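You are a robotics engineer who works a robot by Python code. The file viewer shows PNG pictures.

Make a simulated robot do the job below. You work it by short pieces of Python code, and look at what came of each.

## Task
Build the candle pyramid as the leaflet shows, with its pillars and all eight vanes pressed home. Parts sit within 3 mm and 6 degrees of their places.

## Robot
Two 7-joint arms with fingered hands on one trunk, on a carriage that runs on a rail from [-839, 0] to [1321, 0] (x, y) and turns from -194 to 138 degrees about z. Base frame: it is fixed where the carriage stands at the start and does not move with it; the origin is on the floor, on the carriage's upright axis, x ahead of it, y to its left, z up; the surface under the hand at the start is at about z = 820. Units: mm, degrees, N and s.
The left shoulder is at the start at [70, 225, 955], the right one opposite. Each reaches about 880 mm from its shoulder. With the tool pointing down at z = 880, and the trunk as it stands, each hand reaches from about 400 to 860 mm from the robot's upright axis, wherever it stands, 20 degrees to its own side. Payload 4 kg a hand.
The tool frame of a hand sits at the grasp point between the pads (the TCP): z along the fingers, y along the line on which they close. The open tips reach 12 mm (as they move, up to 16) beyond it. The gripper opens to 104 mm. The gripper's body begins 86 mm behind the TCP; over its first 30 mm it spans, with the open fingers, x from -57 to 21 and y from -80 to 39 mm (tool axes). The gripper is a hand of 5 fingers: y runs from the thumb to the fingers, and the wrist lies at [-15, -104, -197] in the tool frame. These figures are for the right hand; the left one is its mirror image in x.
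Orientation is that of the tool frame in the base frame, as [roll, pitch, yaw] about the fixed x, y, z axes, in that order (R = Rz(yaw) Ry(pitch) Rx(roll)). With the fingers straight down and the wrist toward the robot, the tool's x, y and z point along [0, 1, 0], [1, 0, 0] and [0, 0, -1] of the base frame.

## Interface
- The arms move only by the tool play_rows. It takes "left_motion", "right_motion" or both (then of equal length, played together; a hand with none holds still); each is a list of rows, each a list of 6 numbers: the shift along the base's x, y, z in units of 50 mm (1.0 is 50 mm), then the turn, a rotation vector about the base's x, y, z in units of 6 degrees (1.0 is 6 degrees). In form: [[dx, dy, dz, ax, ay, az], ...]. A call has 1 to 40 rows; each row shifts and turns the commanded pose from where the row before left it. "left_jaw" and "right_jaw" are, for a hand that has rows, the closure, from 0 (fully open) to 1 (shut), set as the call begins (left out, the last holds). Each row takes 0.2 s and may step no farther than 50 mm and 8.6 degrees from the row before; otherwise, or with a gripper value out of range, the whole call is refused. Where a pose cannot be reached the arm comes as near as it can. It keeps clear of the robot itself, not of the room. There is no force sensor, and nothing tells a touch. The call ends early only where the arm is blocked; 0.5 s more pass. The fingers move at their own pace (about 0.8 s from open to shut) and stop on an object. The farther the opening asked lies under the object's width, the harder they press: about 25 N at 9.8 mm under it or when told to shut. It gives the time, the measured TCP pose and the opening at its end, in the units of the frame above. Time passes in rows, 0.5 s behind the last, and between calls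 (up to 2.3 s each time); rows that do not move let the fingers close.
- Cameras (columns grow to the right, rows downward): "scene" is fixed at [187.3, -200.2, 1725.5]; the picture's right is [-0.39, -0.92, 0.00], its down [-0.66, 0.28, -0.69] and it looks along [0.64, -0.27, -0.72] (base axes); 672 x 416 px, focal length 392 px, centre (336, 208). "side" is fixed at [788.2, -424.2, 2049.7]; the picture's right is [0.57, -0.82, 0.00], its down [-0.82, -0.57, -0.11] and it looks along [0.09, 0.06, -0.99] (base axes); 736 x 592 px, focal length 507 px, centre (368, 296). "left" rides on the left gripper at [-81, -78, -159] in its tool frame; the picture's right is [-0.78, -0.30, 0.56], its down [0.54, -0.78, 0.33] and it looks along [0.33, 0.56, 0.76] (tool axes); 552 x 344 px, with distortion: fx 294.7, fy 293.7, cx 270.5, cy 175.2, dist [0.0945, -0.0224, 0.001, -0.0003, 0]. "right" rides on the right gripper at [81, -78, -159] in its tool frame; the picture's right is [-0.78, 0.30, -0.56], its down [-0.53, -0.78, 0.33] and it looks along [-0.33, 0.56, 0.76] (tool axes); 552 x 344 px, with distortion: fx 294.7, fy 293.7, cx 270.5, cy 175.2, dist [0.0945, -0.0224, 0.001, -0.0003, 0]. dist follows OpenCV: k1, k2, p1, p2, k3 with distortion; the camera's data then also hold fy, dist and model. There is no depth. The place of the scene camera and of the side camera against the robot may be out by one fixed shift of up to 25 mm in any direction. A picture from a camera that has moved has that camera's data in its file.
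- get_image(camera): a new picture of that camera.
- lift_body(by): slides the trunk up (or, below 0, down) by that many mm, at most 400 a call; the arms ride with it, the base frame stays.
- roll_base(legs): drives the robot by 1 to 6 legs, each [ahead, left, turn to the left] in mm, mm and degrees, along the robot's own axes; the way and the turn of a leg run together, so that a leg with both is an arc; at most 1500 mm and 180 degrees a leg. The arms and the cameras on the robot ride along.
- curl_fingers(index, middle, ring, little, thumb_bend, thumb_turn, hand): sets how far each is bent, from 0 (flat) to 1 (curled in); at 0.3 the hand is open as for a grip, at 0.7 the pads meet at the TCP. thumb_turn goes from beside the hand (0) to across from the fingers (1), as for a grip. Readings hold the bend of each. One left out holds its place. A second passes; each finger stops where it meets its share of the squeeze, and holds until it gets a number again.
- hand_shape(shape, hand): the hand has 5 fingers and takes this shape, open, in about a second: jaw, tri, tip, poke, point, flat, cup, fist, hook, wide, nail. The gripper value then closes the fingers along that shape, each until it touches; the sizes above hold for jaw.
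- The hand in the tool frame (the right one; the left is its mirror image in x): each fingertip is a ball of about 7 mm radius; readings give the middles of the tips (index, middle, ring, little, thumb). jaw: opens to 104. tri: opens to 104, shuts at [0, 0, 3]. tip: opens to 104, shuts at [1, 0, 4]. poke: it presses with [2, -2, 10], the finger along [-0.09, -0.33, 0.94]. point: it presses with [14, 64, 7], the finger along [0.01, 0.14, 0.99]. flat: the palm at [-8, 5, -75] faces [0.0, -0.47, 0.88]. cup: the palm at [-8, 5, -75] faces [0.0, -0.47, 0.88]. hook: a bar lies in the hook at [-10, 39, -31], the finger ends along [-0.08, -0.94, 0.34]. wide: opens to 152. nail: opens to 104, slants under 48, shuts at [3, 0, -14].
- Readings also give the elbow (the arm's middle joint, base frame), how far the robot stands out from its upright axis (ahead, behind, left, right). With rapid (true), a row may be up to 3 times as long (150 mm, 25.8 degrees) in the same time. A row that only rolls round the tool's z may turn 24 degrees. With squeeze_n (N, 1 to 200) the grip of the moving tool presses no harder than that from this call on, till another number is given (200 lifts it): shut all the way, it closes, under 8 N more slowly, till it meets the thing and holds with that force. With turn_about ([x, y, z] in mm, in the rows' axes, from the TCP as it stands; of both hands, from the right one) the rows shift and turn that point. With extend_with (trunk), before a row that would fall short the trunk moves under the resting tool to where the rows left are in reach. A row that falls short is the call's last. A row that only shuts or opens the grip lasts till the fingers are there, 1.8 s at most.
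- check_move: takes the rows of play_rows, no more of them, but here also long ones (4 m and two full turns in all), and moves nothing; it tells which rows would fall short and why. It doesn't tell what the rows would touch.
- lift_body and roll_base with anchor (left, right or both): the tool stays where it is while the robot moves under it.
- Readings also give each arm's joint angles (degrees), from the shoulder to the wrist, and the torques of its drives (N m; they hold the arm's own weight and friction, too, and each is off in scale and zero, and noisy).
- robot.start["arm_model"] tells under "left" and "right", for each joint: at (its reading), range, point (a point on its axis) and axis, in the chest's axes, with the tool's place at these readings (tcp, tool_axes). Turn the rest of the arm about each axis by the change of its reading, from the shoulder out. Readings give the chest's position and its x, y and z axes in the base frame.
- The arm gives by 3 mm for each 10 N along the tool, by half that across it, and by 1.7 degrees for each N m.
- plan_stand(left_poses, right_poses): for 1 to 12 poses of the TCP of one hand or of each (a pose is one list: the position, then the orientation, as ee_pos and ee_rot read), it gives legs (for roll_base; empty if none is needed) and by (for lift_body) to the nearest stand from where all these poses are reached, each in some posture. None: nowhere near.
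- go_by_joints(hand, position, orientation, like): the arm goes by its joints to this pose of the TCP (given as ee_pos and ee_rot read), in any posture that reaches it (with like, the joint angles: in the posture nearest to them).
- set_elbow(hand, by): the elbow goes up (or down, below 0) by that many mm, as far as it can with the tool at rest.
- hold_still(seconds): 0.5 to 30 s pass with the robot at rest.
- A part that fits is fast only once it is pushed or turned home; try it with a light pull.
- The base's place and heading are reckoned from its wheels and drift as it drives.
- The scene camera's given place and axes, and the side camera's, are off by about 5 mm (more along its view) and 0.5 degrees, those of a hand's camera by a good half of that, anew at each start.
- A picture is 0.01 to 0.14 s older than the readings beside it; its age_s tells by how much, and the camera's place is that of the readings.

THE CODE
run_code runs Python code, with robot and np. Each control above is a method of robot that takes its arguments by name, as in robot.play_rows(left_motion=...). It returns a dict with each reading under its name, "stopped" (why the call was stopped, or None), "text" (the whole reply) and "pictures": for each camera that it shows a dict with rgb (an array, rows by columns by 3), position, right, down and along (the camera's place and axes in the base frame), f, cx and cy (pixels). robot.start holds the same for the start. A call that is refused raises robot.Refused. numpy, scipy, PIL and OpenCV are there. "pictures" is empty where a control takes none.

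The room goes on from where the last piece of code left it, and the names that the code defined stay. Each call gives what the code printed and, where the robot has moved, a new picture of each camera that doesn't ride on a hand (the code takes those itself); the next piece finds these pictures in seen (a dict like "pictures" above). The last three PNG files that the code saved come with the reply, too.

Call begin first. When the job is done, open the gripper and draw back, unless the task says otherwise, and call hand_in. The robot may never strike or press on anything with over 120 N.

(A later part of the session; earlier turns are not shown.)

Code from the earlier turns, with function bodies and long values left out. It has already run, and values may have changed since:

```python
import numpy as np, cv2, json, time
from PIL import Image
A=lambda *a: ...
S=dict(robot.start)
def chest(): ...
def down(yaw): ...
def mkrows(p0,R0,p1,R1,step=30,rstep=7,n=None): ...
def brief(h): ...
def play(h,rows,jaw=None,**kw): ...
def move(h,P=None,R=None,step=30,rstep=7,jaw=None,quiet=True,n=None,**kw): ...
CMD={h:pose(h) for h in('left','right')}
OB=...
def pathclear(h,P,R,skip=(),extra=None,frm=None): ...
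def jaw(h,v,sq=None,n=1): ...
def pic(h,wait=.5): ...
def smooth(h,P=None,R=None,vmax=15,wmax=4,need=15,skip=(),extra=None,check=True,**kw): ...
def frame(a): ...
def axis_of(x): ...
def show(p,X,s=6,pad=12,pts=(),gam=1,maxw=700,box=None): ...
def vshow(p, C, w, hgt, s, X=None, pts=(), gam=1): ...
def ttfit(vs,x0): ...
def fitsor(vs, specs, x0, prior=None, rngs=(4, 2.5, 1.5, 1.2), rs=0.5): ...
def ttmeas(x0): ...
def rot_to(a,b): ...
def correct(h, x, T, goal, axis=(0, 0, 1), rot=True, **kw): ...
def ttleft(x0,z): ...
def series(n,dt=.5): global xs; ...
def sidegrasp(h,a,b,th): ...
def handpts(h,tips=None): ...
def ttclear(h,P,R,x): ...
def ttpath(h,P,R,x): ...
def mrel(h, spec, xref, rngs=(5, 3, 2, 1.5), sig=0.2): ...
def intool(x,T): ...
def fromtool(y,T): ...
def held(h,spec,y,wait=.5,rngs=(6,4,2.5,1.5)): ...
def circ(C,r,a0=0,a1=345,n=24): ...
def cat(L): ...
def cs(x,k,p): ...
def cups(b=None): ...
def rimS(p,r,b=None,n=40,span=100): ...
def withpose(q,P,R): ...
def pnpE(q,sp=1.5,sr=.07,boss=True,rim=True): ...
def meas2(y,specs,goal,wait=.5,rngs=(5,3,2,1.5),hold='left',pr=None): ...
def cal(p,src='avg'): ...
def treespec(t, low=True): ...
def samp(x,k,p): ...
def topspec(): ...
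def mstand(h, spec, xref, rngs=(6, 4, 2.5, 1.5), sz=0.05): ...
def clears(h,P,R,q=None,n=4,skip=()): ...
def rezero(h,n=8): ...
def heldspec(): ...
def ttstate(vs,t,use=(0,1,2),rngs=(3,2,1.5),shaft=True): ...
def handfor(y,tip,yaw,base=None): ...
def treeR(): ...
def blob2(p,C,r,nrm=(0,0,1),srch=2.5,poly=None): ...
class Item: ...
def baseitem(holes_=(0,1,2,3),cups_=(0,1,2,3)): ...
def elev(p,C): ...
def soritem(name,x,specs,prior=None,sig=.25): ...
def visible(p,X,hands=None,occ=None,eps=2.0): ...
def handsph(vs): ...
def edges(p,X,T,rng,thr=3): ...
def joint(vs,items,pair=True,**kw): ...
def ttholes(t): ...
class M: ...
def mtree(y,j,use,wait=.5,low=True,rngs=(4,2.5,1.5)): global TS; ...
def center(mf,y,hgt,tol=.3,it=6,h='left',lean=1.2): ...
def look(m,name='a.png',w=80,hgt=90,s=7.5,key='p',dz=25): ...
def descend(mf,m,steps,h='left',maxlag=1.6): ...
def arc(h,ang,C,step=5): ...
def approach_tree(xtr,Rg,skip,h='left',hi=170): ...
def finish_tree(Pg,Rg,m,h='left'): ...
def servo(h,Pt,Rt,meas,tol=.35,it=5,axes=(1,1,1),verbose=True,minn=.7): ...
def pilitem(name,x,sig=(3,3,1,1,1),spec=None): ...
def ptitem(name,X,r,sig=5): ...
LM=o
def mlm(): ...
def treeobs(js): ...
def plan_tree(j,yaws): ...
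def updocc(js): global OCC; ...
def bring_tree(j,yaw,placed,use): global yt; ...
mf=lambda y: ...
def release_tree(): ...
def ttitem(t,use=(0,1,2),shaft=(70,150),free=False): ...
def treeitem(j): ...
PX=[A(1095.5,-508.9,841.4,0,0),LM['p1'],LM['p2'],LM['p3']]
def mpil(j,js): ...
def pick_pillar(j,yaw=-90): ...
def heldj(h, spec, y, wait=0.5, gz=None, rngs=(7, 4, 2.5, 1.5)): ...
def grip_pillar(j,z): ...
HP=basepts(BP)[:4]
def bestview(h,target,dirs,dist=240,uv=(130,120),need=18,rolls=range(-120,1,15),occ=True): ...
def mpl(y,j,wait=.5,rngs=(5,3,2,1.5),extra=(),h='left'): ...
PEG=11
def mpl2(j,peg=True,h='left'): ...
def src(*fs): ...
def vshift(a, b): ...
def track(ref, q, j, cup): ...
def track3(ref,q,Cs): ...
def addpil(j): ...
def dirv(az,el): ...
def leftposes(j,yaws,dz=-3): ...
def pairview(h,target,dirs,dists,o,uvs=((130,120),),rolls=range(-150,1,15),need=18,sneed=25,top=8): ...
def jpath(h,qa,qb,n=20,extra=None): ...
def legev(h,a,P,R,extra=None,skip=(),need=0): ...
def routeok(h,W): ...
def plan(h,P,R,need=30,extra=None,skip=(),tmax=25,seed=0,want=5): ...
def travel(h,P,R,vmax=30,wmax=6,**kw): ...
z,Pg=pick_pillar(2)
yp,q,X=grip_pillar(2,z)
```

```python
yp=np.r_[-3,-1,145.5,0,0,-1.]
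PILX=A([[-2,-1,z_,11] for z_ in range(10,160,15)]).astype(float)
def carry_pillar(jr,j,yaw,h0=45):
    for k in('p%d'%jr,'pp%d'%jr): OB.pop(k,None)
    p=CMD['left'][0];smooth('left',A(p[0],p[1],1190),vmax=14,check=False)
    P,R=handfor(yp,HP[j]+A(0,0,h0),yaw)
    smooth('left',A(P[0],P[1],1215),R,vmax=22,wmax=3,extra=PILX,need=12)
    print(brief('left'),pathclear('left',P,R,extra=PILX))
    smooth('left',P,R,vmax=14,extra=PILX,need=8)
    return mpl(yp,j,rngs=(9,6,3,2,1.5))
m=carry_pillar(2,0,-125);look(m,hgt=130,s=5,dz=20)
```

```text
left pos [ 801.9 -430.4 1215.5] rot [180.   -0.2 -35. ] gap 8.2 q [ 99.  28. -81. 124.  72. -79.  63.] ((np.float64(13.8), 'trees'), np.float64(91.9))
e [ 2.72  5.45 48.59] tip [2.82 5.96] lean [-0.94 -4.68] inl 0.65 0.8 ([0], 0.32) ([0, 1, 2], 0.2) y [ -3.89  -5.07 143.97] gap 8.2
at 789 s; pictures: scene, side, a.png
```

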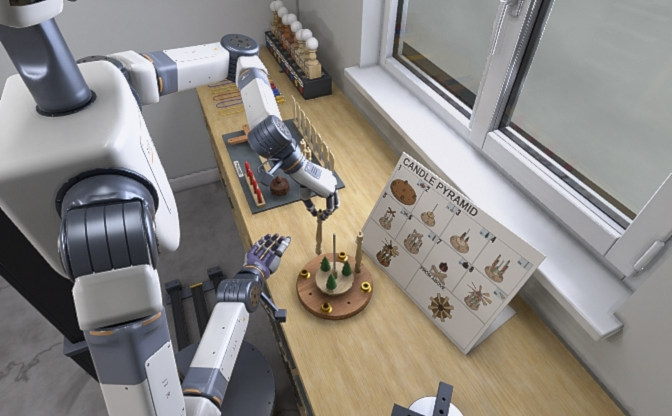

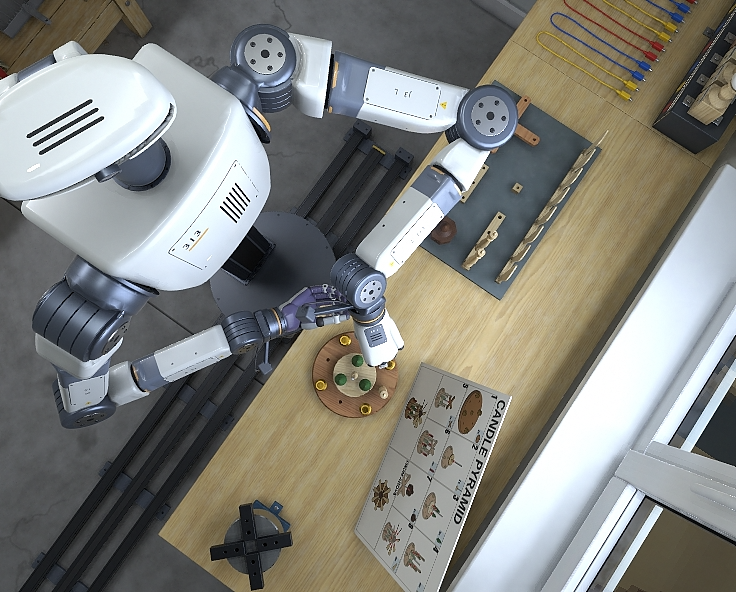

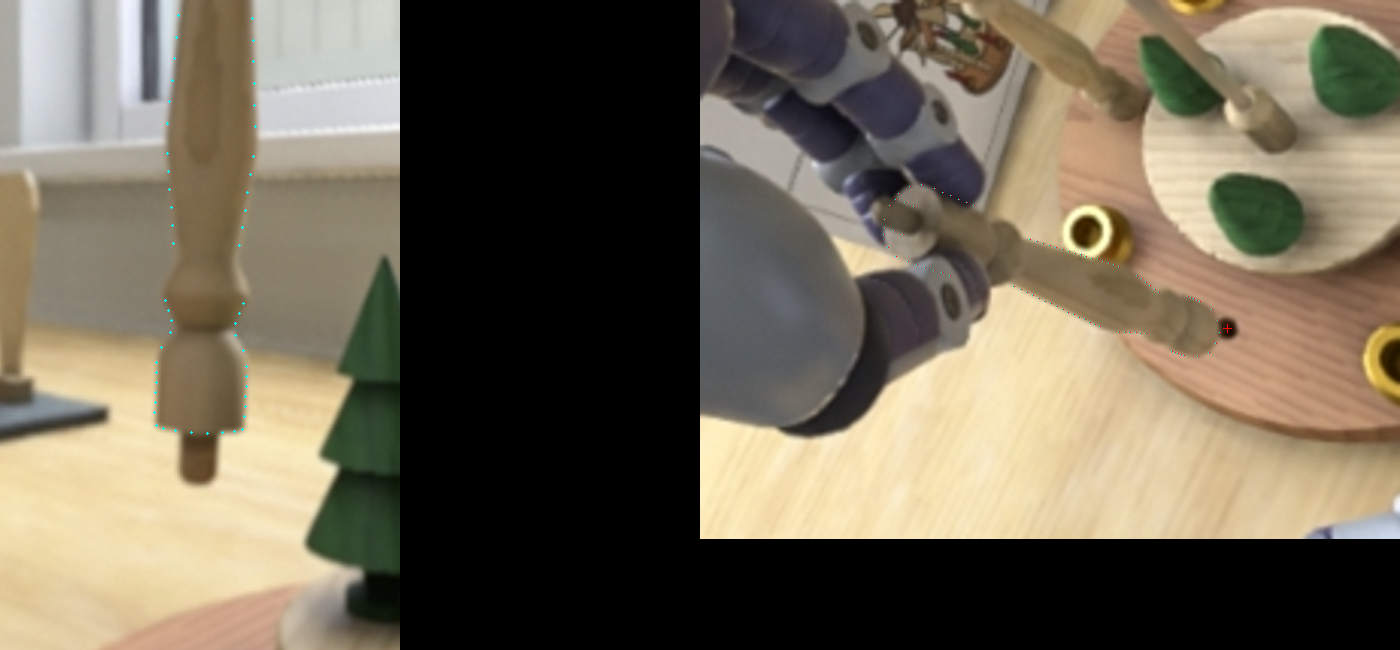

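```python
m=center(mpl2(0),m.y,24,tol=.7,it=4)
FREE=(1,2)
m=center(mpl2(0),m.y,PEG+2,tol=.45,it=6)
look(m,w=60,hgt=60,s=10,dz=5)
```

```text
e [ 2.7   5.42 48.69] tip [2.8  5.92] lean [-0.96 -4.56] inl 0.69 0.79 ([0], 0.34) ([0, 1, 2], 0.19) y [ -3.86  -5.02 143.96] gap 8.7
e [-0.73  0.01 23.62] tip [-0.75 -0.  ] lean [0.14 0.07] inl 0.78 0.71 ([0], 0.22) ([1, 2], 0.09) y [ -3.63  -5.02 143.89] gap 8.7
e [-0.71  0.1  23.81] tip [-0.75  0.05] lean [0.34 0.42] inl 0.77 0.73 ([0], 0.27) ([1, 2], 0.03) y [ -3.74  -5.1  143.42] gap 8.7
e [ 0.21 -0.19 23.92] tip [ 0.17 -0.22] lean [0.36 0.3 ] inl 0.77 0.73 ([0], 0.19) ([1, 2], 0.13) y [ -3.77  -5.11 143.48] gap 8.7
e [ 0.3  -0.33 23.78] tip [ 0.26 -0.32] lean [ 0.3  -0.07] inl 0.74 0.74 None ([0, 1], 0.14) y [ -3.71  -5.03 143.76] gap 8.7
e [ 0.18 -0.91 12.58] tip [ 0.14 -0.93] lean [0.39 0.25] inl 0.77 0.73 None ([0, 1], 0.12) y [ -3.33  -4.74 144.2 ] gap 8.7
e [-1.36 -1.34 12.54] tip [-1.57 -1.5 ] lean [1.92 1.45] inl 0.77 0.67 None ([0, 1], 0.06) y [ -4.11  -2.52 144.25] gap 8.3
e [ 0.52  0.13 13.78] tip [0.54 0.22] lean [-0.14 -0.87] inl 0.85 0.72 None ([0, 1], 0.09) y [ -4.36  -2.66 143.93] gap 8.2
e [ 0.15 -0.77 12.44] tip [ 0.17 -0.68] lean [-0.13 -0.87] inl 0.85 0.7 None ([0, 1], 0.09) y [ -4.3   -2.71 144.  ] gap 8.2
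e [ 0.51  0.02 13.57] tip [0.52 0.1 ] lean [-0.08 -0.78] inl 0.82 0.73 None ([0, 1], 0.08) y [ -4.32  -2.62 143.86] gap 8.2
at 801 s; pictures: scene, side, a.png
```

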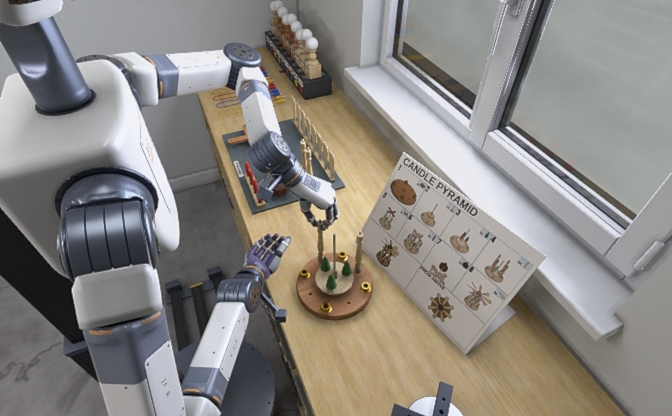

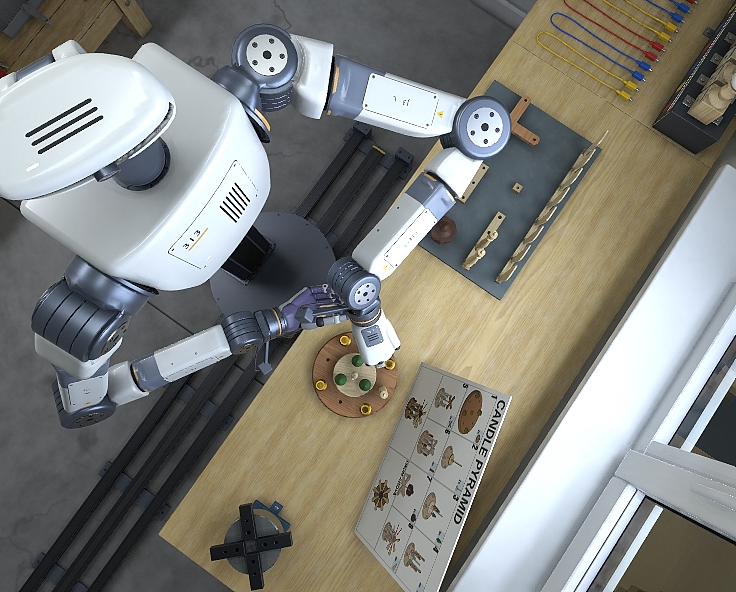

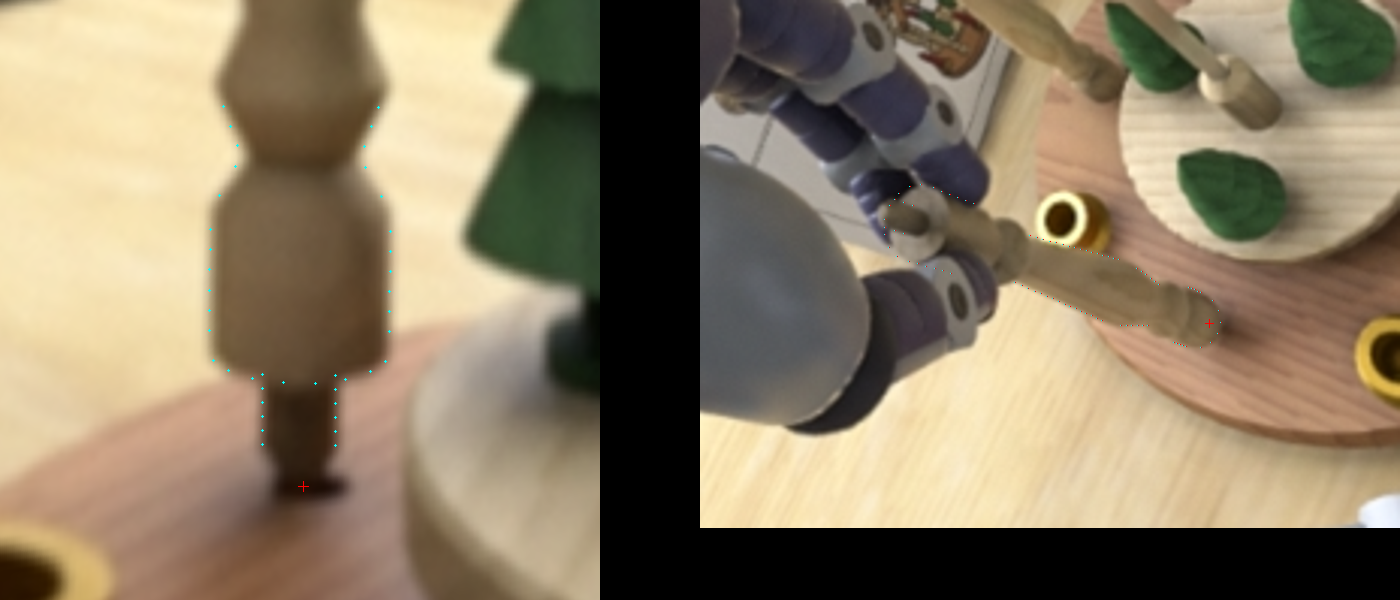

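```python
move('left',CMD['left'][0]+A(-.7,-.45,0),CMD['left'][1],n=2)
m=mpl2(0)(m.y)
look(m,w=40,hgt=40,s=15,dz=0)
```

```text
e [-0.77 -0.42 13.4 ] tip [-0.76 -0.33] lean [-0.1  -0.81] inl 0.78 0.76 None ([0, 1], 0.13) y [ -4.31  -2.66 143.98] gap 8.2
at 803 s; pictures: scene, side, a.png
```

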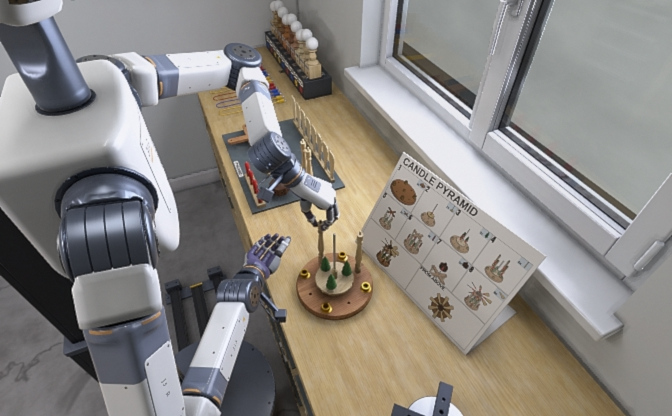

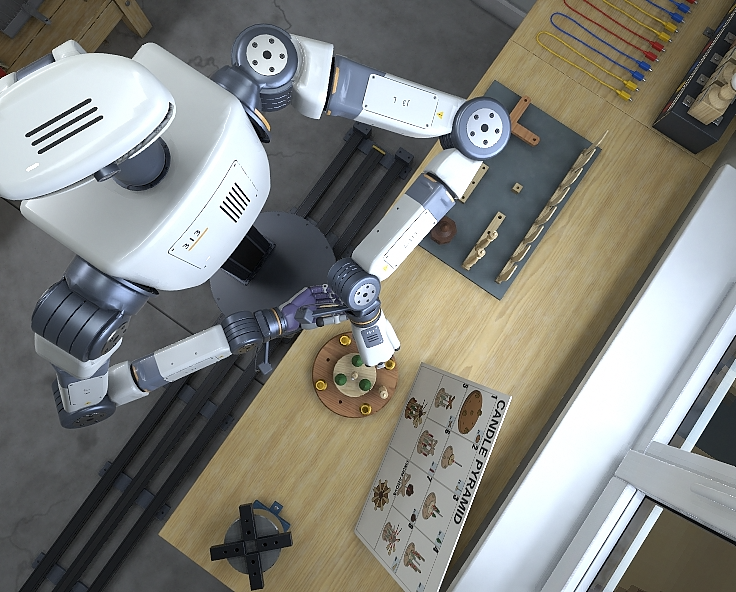

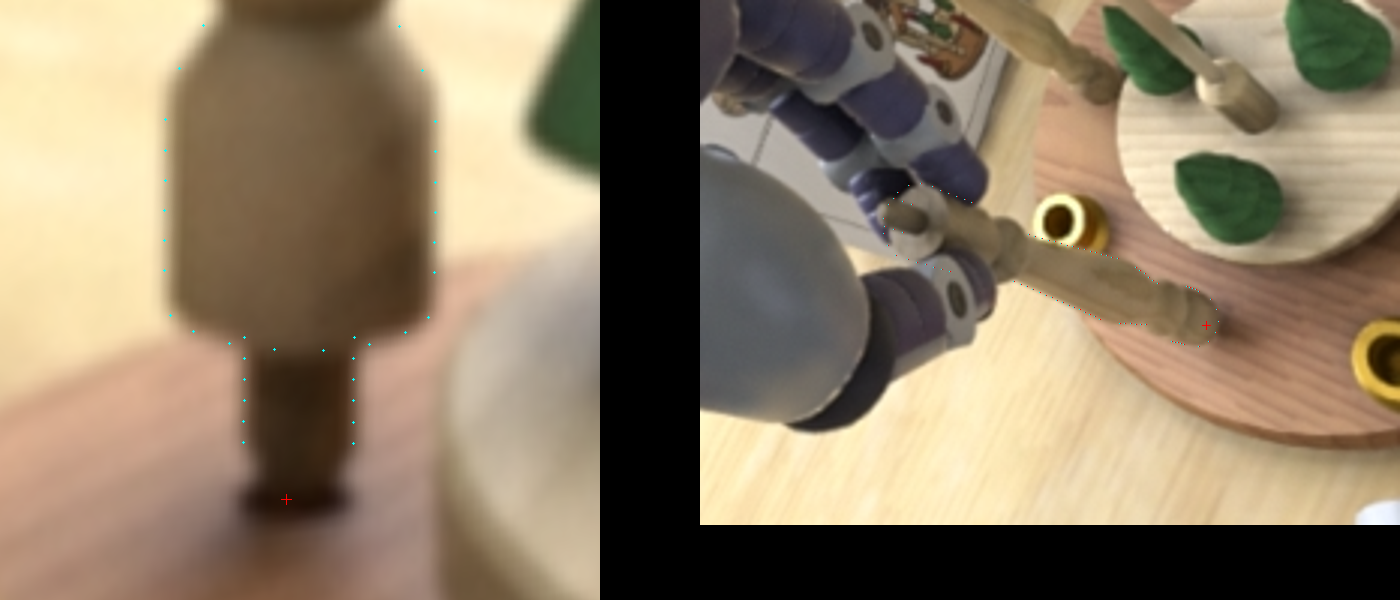

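```python
m=descend(mpl2(0,False),m,[3,2.5,2.5,2.5,2])
print(CMD['left'][0],S['left_ee_pos'])
look(m,w=40,hgt=40,s=15,dz=8)
```

```text
e [-0.02 -0.04 10.1 ] tip [0.08 0.09] lean [-0.84 -1.13] inl 0.82 0.74 None ([0, 1], 0.16) y [ -3.94  -3.48 143.89] gap 8.6
   lag -0.30
e [ 0.02 -0.34  7.87] tip [ 0.12 -0.23] lean [-0.98 -0.94] inl 0.77 0.77 None ([0, 1], 0.07) y [ -3.76  -3.44 143.91] gap 8.6
   lag -0.03
e [-0.28 -0.84  5.57] tip [-0.21 -0.76] lean [-0.67 -0.67] inl 0.74 0.72 None ([0, 1], 0.14) y [ -3.61  -2.6  144.25] gap 7.4
   lag 0.17
e [-0.29 -0.82  3.32] tip [-0.19 -0.74] lean [-0.9  -0.75] inl 0.74 0.72 None ([0, 1], 0.14) y [ -3.6   -2.69 144.28] gap 7.7
   lag 0.42
e [-0.26 -0.86  0.81] tip [-0.18 -0.77] lean [-0.8 -0.8] inl 0.67 0.74 None ([0, 1], 0.03) y [ -3.55  -2.62 144.71] gap 7.9
   lag -0.09
[ 797.08 -430.64  983.93] [797.4, -430.4, 986.8]
at 809 s; pictures: scene, side, a.png
```

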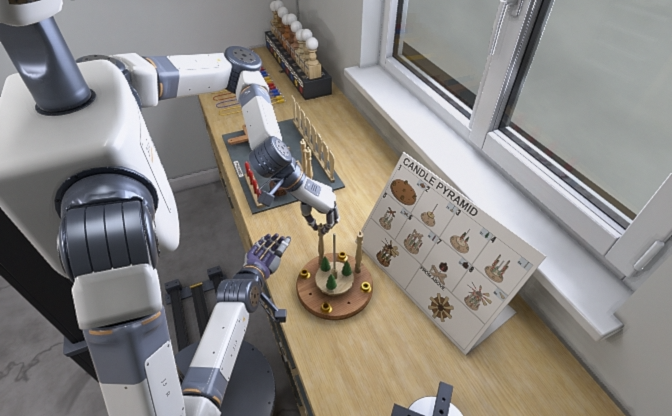

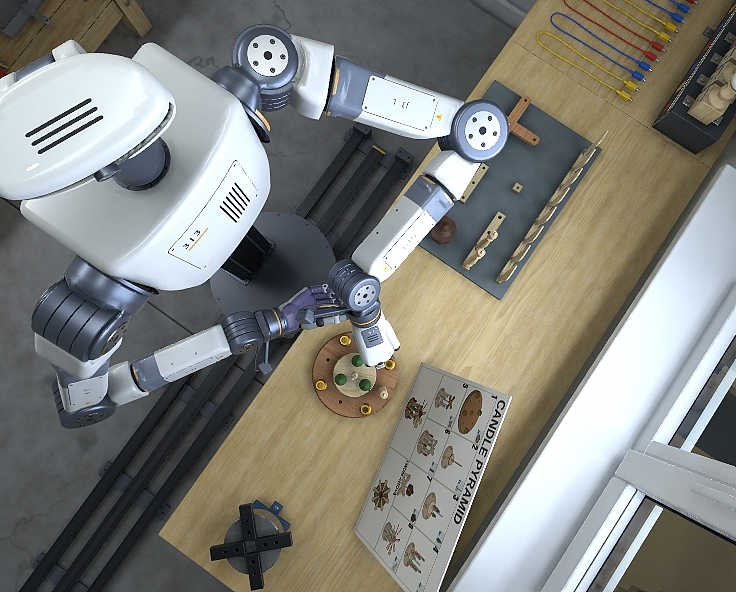

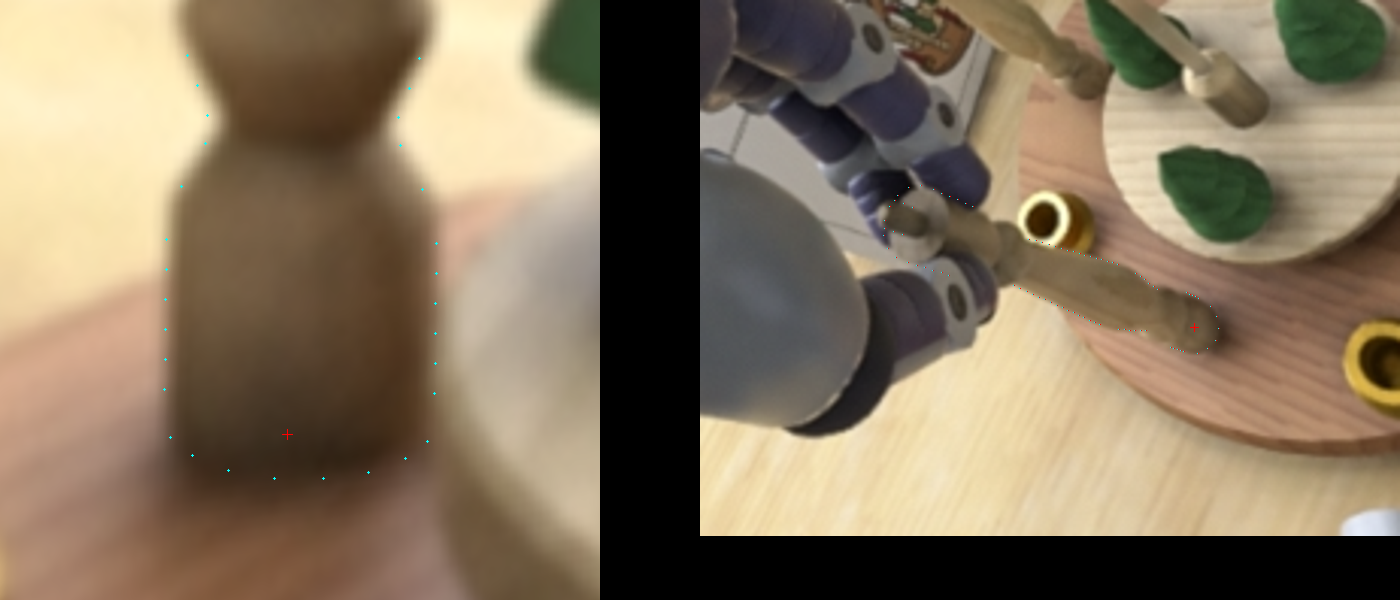

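```python
def seat(j,m,cup,steps=(-2.5,-2.5,-2.5,6.5,2,1.5,-2.5,-6,6)):
    ref=m.vs[0];Cs=[(HP[j]+A(0,0,24),14,22),(cups()[cup]+A(0,0,-4),22,18)]
    for dz in steps:
        p0,R0=CMD['left'];play('left',mkrows(p0,R0,p0+A(0,0,dz),R0,n=max(2,int(abs(dz)/1.5))));q=pic('right');t=track3(ref,q,Cs)
        print('%5.1f'%dz,'cmd %.1f'%CMD['left'][0][2],'z',S['left_ee_pos'][2],'gap',S['left_finger_gap'],'tq',S['left_joint torques'][0],'pillar',t[0].round(2),'cup',t[1].round(2),'rel up %.2f'%(t[0,1]-t[1,1]))
    return q
q=seat(0,m,0)
m=mpl2(0,False)(m.y);look(m,w=40,hgt=40,s=15,dz=8)
```

```text
-2.5 cmd 981.4 z 984.1 gap 7.9 tq 13.83 pillar [-0.12 -0.98  1.  ] cup [ 0.24 -0.03  1.  ] rel up -0.95
 -2.5 cmd 978.9 z 984.0 gap 8.4 tq 12.76 pillar [ 0.23 -1.06  1.  ] cup [ 0.61 -0.06  1.  ] rel up -1.01
 -2.5 cmd 976.4 z 983.6 gap 8.2 tq 11.92 pillar [ 0.43 -1.19  0.99] cup [ 0.8 -0.2  1. ] rel up -1.00
  6.5 cmd 982.9 z 984.1 gap 8.4 tq 15.96 pillar [-0.08 -1.25  1.  ] cup [ 0.38 -0.27  1.  ] rel up -0.98
  2.0 cmd 984.9 z 985.7 gap 8.0 tq 16.28 pillar [1.05 0.11 0.99] cup [1.19 1.4  1.  ] rel up -1.29
  1.5 cmd 986.4 z 986.5 gap 7.9 tq 16.52 pillar [0.9  1.02 0.99] cup [1.06 2.31 0.99] rel up -1.29
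 -2.5 cmd 983.9 z 984.6 gap 7.9 tq 16.39 pillar [ 0.61 -0.55  0.99] cup [0.86 0.7  1.  ] rel up -1.25
 -6.0 cmd 977.9 z 983.2 gap 7.6 tq 13.43 pillar [ 1.25 -0.7   1.  ] cup [1.52 0.58 1.  ] rel up -1.28
  6.0 cmd 983.9 z 985.0 gap 7.3 tq 14.88 pillar [ 0.59 -0.72  1.  ] cup [0.83 0.49 1.  ] rel up -1.21
e [-0.01 -0.22  0.38] tip [ 0.01 -0.25] lean [-0.19  0.27] inl 0.74 0.67 None ([0, 1], 0.1) y [ -2.8   -1.72 144.36] gap 7.3
at 821 s; pictures: scene, side, a.png
```

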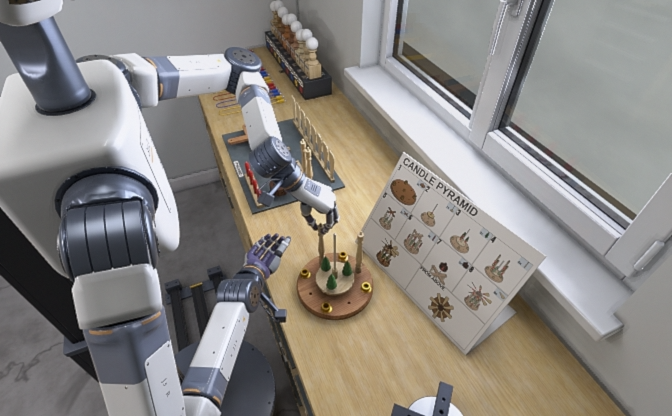

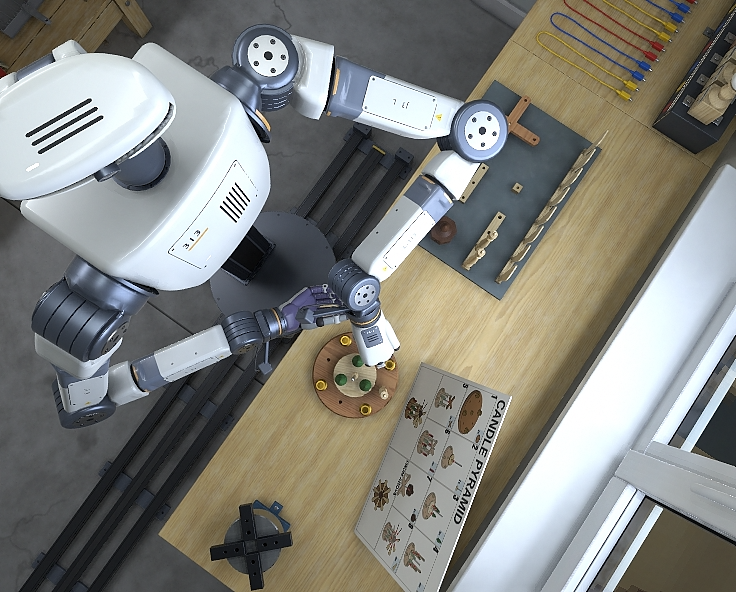

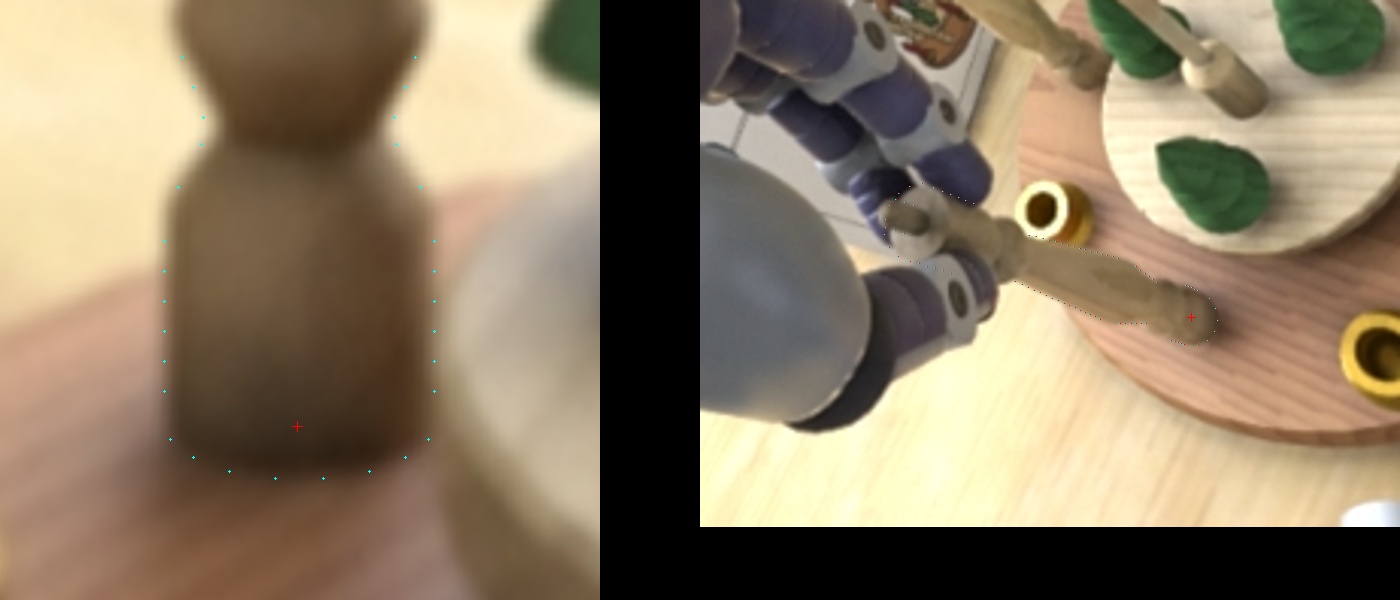

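```python
def release_pillar(j):
    jaw('left',.8,sq=7);jaw('left',.66)
    p=CMD['left'][0];smooth('left',A(p[0],p[1],1075),check=False,vmax=12);addpil(j)
release_pillar(0)
smooth('left',A(CMD['left'][0][0],CMD['left'][0][1],1130),vmax=20,need=8)
smooth('left',A(1143,-505,1120),down(-90),vmax=40,need=12);print(brief('left'))
LP1=leftposes(1,(-60,-90,-110,-125,-150,-170));LP2=leftposes(2,(-60,-90,-110,-125,-150))
```

```text
left pos [1143.9 -505.1 1122.3] rot [179.8   0.1  -0.3] gap 35.5 q [ 87.  76. -87. 123.  62. -65.  51.]
-60 [ 722. -365.  983.] [  88.  -14. -113.  104.   64. -101.  151.] 9 [(17.6, 'shaft'), (36.2, 'P0'), (37.8, 'PP0')] cam az 165.0
-90 [ 721. -367.  983.] [  84.   -4. -112.  114.   44.  -94.  125.] 19 [(6.7, 'shaft'), (38.9, 'P0'), (39.0, 'PP0')] cam az 135.0
-110 [ 721. -368.  983.] [  78.    5. -108.  119.   34.  -86.  102.] 25 [(10.6, 'shaft'), (41.5, 'P0'), (42.1, 'PP0')] cam az 115.0
-125 [ 720. -368.  983.] [  71.   11. -101.  120.   30.  -79.   80.] 24 [(11.6, 'shaft'), (46.4, 'treetops'), (49.1, 'P0')] cam az 100.0
-150 [ 719. -369.  983.] [ 64.  18. -92. 118.  39. -64.  44.] 26 [(7.0, 'shaft'), (47.5, 'treetops'), (56.1, 'P0')] cam az 75.0
-170 [ 718. -369.  983.] [ 64.  19. -89. 113.  55. -56.  15.] 31 [(18.7, 'shaft'), (50.4, 'treetops'), (60.8, 'P0')] cam az 55.0
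-60 [ 658. -445.  983.] [  81.  -18. -107.   81.   56. -100.  131.] 5 [(7.0, 'shaft'), (36.2, 'P3'), (37.8, 'PP3')] cam az 165.0
-90 [ 658. -447.  983.] [  77.   -8. -103.   93.   40.  -90.  106.] 15 [(20.6, 'shaft'), (38.9, 'P3'), (39.0, 'PP3')] cam az 135.0
-110 [ 658. -448.  983.] [ 70.  -1. -96.  97.  33. -81.  83.] 22 [(26.1, 'shaft'), (41.5, 'P3'), (42.1, 'PP3')] cam az 115.0
-125 [ 657. -448.  983.] [ 67.   3. -92.  99.  34. -73.  65.] 26 [(33.9, 'shaft'), (46.8, 'treetops'), (49.1, 'P3')] cam az 100.0
-150 [ 656. -449.  983.] [ 66.   7. -89.  96.  47. -59.  33.] 30 [(26.8, 'shaft'), (45.4, 'treetops'), (56.1, 'P3')] cam az 75.0
at 831 s; pictures: scene, side
```

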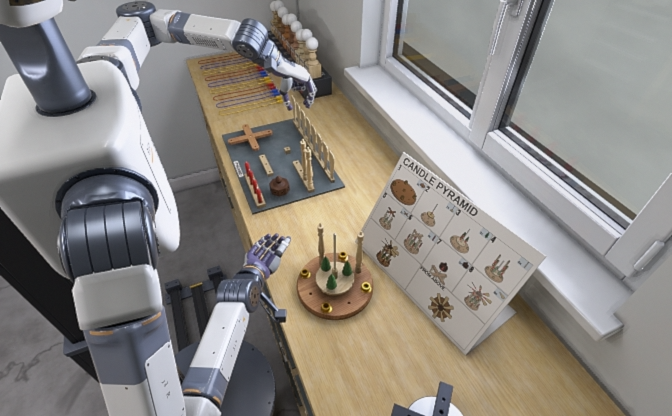

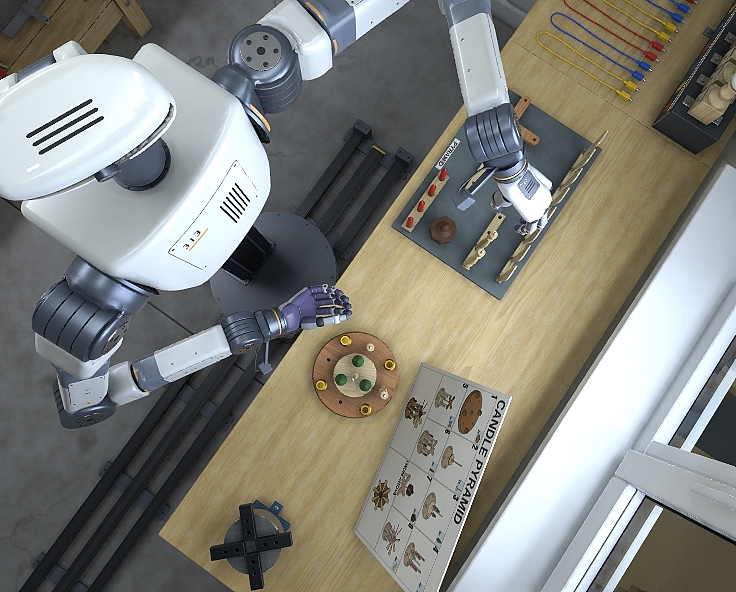

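```python
LP1=leftposes(1,(-175,-185,-195))
L=pairview('right',HP[1]+A(0,0,15),[(a,e) for a in(135,150,165) for e in(22,)],(210,240),LP1[-185],rolls=range(-165,-10,15),top=12)
```

```text
-175 [ 718. -369.  983.] [ 63.  19. -87. 112.  60. -56.   6.] 32 [(20.1, 'shaft'), (51.4, 'treetops'), (58.3, 'P0')] cam az 50.0
-185 [ 717. -369.  983.] [ 65.  19. -88. 108.  70. -55.  -9.] 36 [(21.3, 'shaft'), (51.2, 'treetops'), (54.0, 'P0')] cam az 40.0
-195 [ 717. -368.  983.] [ 65.  17. -87. 104.  80. -56. -24.] 40 [(24.0, 'shaft'), (49.4, 'treetops'), (50.7, 'P0')] cam az 30.0
34 (150, 22, 210, (130, 120)) m19 roll-150 [ 744. -287.  930.] [ -3.  64. -64. 125. -24.   2. -98.] (np.float64(62.6), 'table') 66
38 (165, 22, 210, (130, 120)) m27 roll-165 [ 718. -268.  909.] [  10.   68.  -74.  117.  -36.   19. -102.] (np.float64(39.0), 'table') 84
40 (165, 22, 210, (130, 120)) m24 roll-150 [ 723. -284.  930.] [ 21.  70. -84. 120. -27.  19. -92.] (np.float64(60.7), 'table') 60
43 (150, 22, 210, (130, 120)) m22 roll-165 [ 743. -271.  909.] [  -8.   62.  -61.  122.  -40.    2. -100.] (np.float64(42.2), 'table') 90
45 (135, 22, 210, (130, 120)) m17 roll-150 [ 763. -297.  930.] [-16.  53. -55. 127. -40. -13. -88.] (np.float64(61.2), 'table') 63
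50 (135, 22, 210, (130, 120)) m20 roll-165 [ 767. -281.  909.] [-16.  52. -58. 124. -48. -14. -96.] (np.float64(40.2), 'table') 89
33 (150, 22, 210, (130, 120)) m17 roll-135 [ 741. -307.  947.] [  2.  66. -66. 127.  -4.   4. -99.] (np.float64(77.4), 'treetops') 41
50 (165, 22, 210, (130, 120)) m23 roll-135 [ 725. -304.  947.] [ 32.  71. -92. 121. -17.  19. -82.] (np.float64(79.7), 'treetops') 34
53 (135, 22, 210, (130, 120)) m14 roll-135 [ 755. -315.  947.] [-16.  54. -51. 130. -31. -11. -79.] (np.float64(73.2), 'treetops') 37
89 (135, 22, 210, (130, 120)) m33 roll-15 [ 621. -412.  883.] [  7.  67. -64. 111.  73.  26. -43.] (np.float64(27.2), 'base') 42
137 (150, 22, 210, (130, 120)) m42 roll-15 [ 637. -436.  883.] [ 17.  65. -67. 102.  26.  23.   5.] (np.float64(19.7), 'trees') 42
31 (150, 22, 240, (130, 120)) m17 roll-150 [ 720. -274.  941.] [ -13.   68.  -55.  127.  -17.    6. -106.] (np.float64(77.6), 'table') 70
at 831 s; pictures: none, as the robot has not moved
```

```python
c=L[0];travel('right',c[4],c[5],need=35)
q=pnpE(pic('right'));print(q['dx'],q['js'],q['sd'])
Image.fromarray(q['rgb']).resize((1104,688),Image.LANCZOS).save('b.png')
z,Pg=pick_pillar(1)
print(z['T'][0]-Pg,z['n'])
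Image.fromarray(show(z,z['o']['X'][0]['p1'],pad=90)).save('a.png')
```

```text
right pos [ 744.6 -288.5  929.6] rot [ -81.6   32.8 -125.8] gap 9.4 q [  -0.   65.  -67.  125.    9.    2. -130.] (np.float64(62.6), 'table')
[ 2.21  2.48 -0.38 -0.    0.02  0.04] ([1], [0]) [0.59 0.39 0.32 0.07 0.07 0.08]
0 [ 0.95  0.09  0.01 -0.25 -0.13]
1 [ 0.68 -0.05  0.01 -0.61  0.05]
((np.float64(27.7), 'p0'), np.float64(370.1))
servo 0 [-2.11 -0.25 -1.02] [ 0.08 -0.07  0.34] 0.68
servo 1 [-0.8   0.12 -0.46] [ 0.16 -0.11  0.37] 0.62
servo 2 [ 0.09 -0.16 -0.2 ] [ 0.14 -0.14  0.32] 0.63
servo 0 [ 0.34 -0.39  0.03] [ 0.13 -0.07  0.32] 0.68
[-0.34  0.39 -0.03] 0.68
at 841 s; pictures: scene, side, b.png, a.png
```

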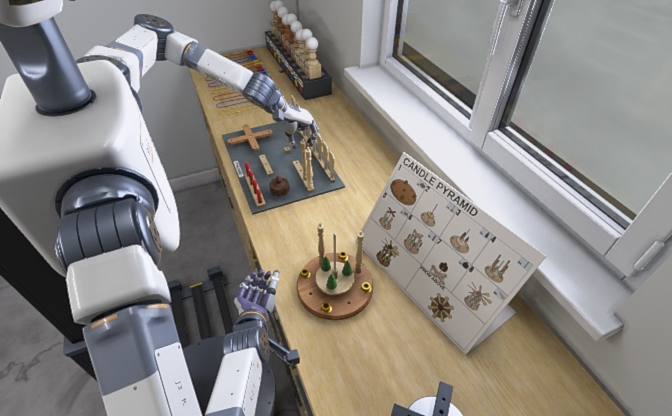

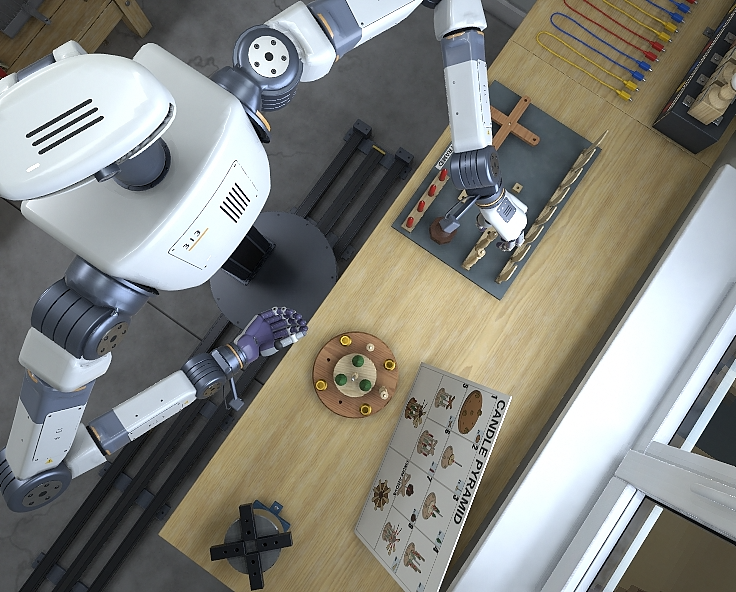

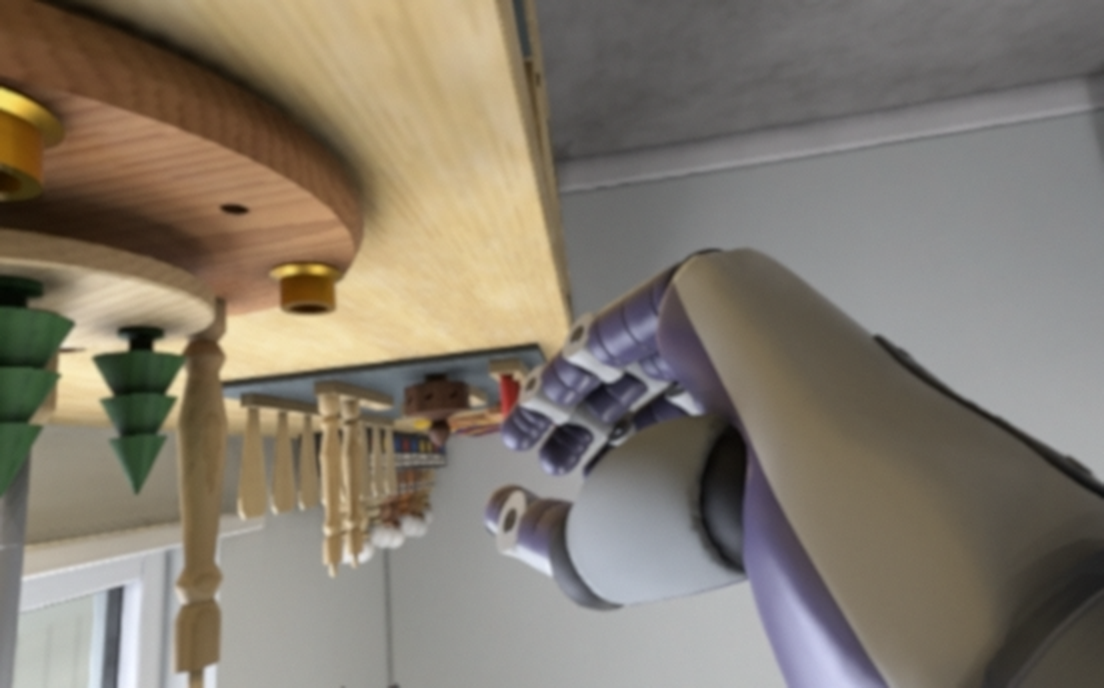

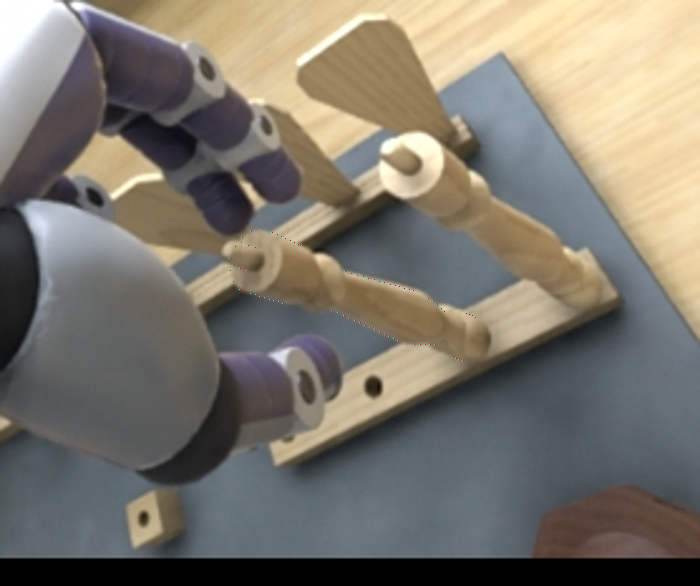

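```python
yp,q,X=grip_pillar(1,z)
assert 4<S['left_finger_gap']<12
yp=np.r_[-3.5,-3,144.5,0,0,-1.];FREE=(1,2)
m=carry_pillar(1,1,-175);look(m,hgt=130,s=5,dz=20)
```

```text
845.8 [ -1.    -0.88 137.76] [  -0.8   -0.  -100. ] {'l.p': 0.72} 7.9 [ -9.1   8.4   3.7   8.9  11.    4.8  -0.5 -11.    3.4]
849.1 [ -1.57  -2.8  137.6 ] [  -1.8   -0.  -100. ] {'l.p': 0.67} 7.9 [ -9.1   8.4   3.7   8.9  11.    4.8  -0.3 -11.    2.5]
850.1 [ -1.64  -2.84 137.52] [  -1.8   -0.  -100. ] {'l.p': 0.67} 7.9 [ -9.1   8.4   3.7   8.9  11.    4.8  -0.3 -11.    2.5]
851.1 [ -1.65  -2.88 137.4 ] [  -1.9   -0.1 -100. ] {'l.p': 0.66} 7.9 [ -9.1   8.4   3.7   8.9  11.    4.8  -0.3 -11.    2.5]
left pos [ 717.1 -371.1 1217.3] rot [-180.     0.   -84.7] gap 8.0 q [ 97.  18. -80. 114.  94. -63.  13.] ((np.float64(11.6), 'trees'), np.float64(91.5))
e [ 2.95 -0.55 47.65] tip [ 3.33 -0.32] lean [-3.48 -2.14] inl 0.59 0.49 ([0], 0.16) ([0], 0.07) y [  0.12  -4.09 144.56] gap 8.4
at 869 s; pictures: scene, side, a.png
```

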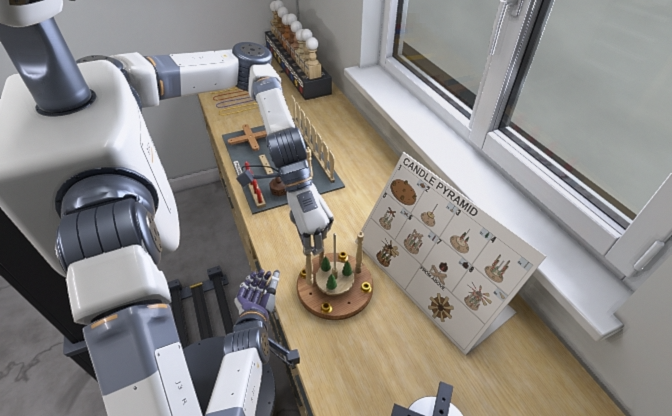

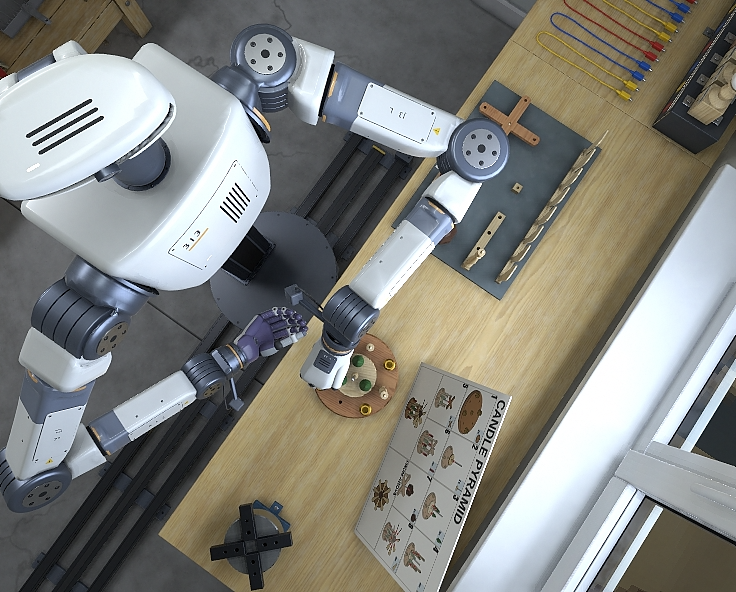

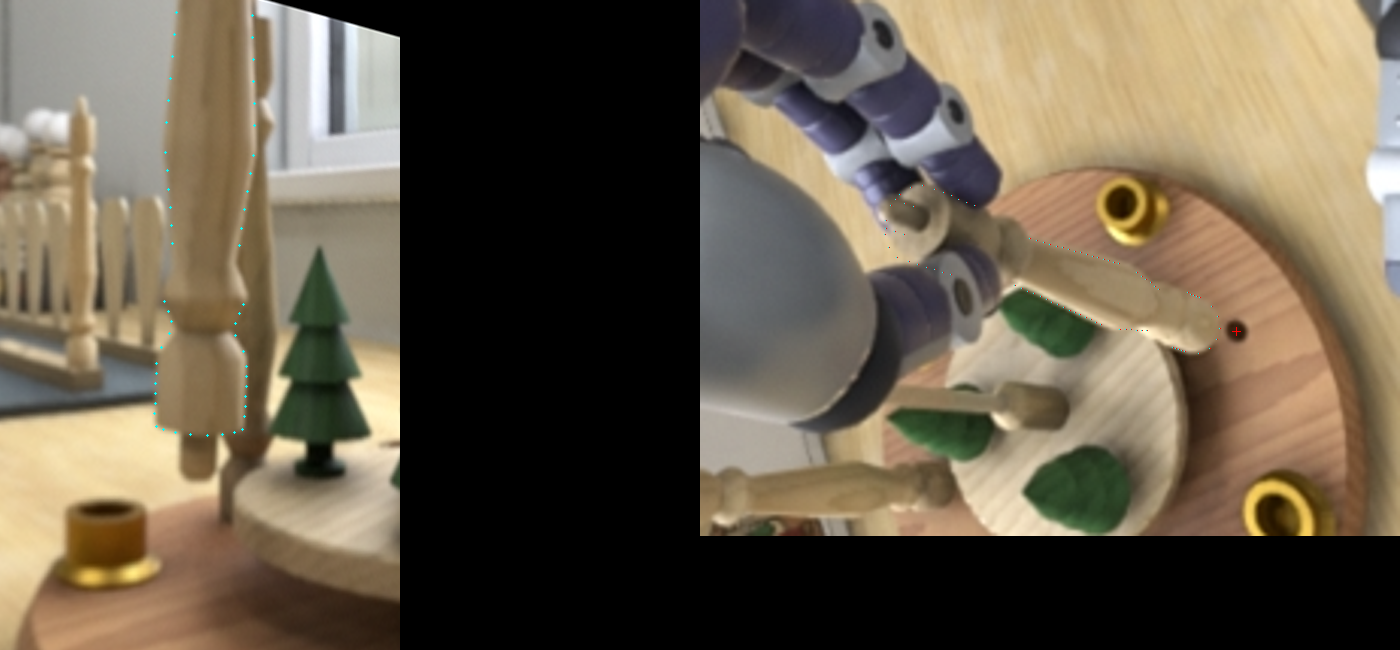

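```python
m=center(mpl2(1),m.y,24,tol=.7,it=4)
m=center(mpl2(1),m.y,PEG+3,tol=.45,it=5)
look(m,w=40,hgt=40,s=15,dz=0)
```

```text
e [ 3.04 -0.62 47.73] tip [ 3.43 -0.37] lean [-3.53 -2.25] inl 0.62 0.48 ([0], 0.42) ([0], 0.04) y [  0.06  -4.12 144.62] gap 8.4
e [-0.66 -1.96 23.83] tip [-0.64 -2.08] lean [-0.2   1.09] inl 0.77 0.41 ([0], 0.07) ([0], 0.64) y [  1.18  -4.53 143.99] gap 8.3
e [ 0.   -0.23 23.72] tip [ 0.   -0.38] lean [0.   1.38] inl 0.69 0.43 ([0], 0.08) None y [  1.4   -4.43 144.03] gap 8.3
e [ 0.03 -0.28 23.95] tip [ 0.02 -0.43] lean [0.05 1.37] inl 0.68 0.42 ([0], 0.12) None y [  1.37  -4.46 143.81] gap 8.3
e [ 0.76  1.41 14.4 ] tip [0.72 1.32] lean [0.31 0.85] inl 0.56 0.43 ([0], 0.37) None y [  1.04  -4.66 142.96] gap 8.3
left pos [ 719.2 -367.3  999.3] rot [178.2  -0.3 -84.8] gap 8.3 q [ 75.  20. -98. 114.  63. -46.  14.] err [ 1.93 -0.61  3.45] [ 0.05 -0.22  0.18]
e [-0.23 -0.88 14.47] tip [-0.16 -0.82] lean [-0.7  -0.51] inl 0.69 0.4 None None y [  1.4   -4.51 143.83] gap 8.3
left pos [ 720.2 -365.8  997.9] rot [178.2  -0.3 -84.8] gap 8.3 q [ 75.  20. -98. 114.  62. -46.  14.] err [2.82 0.31 2.38] [ 0.05 -0.22  0.18]
e [ 2.18  2.78 24.66] tip [1.98 3.03] lean [ 1.78 -2.23] inl 0.72 0.64 None None y [ -1.14  -6.3  133.82] gap 8.3
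e [ 3.4  -2.36 13.32] tip [ 3.54 -2.71] lean [-1.26  3.1 ] inl 0.24 0.6 None None y [ -3.01  -8.76 135.2 ] gap 8.1
at 880 s; pictures: scene, side, a.png
```

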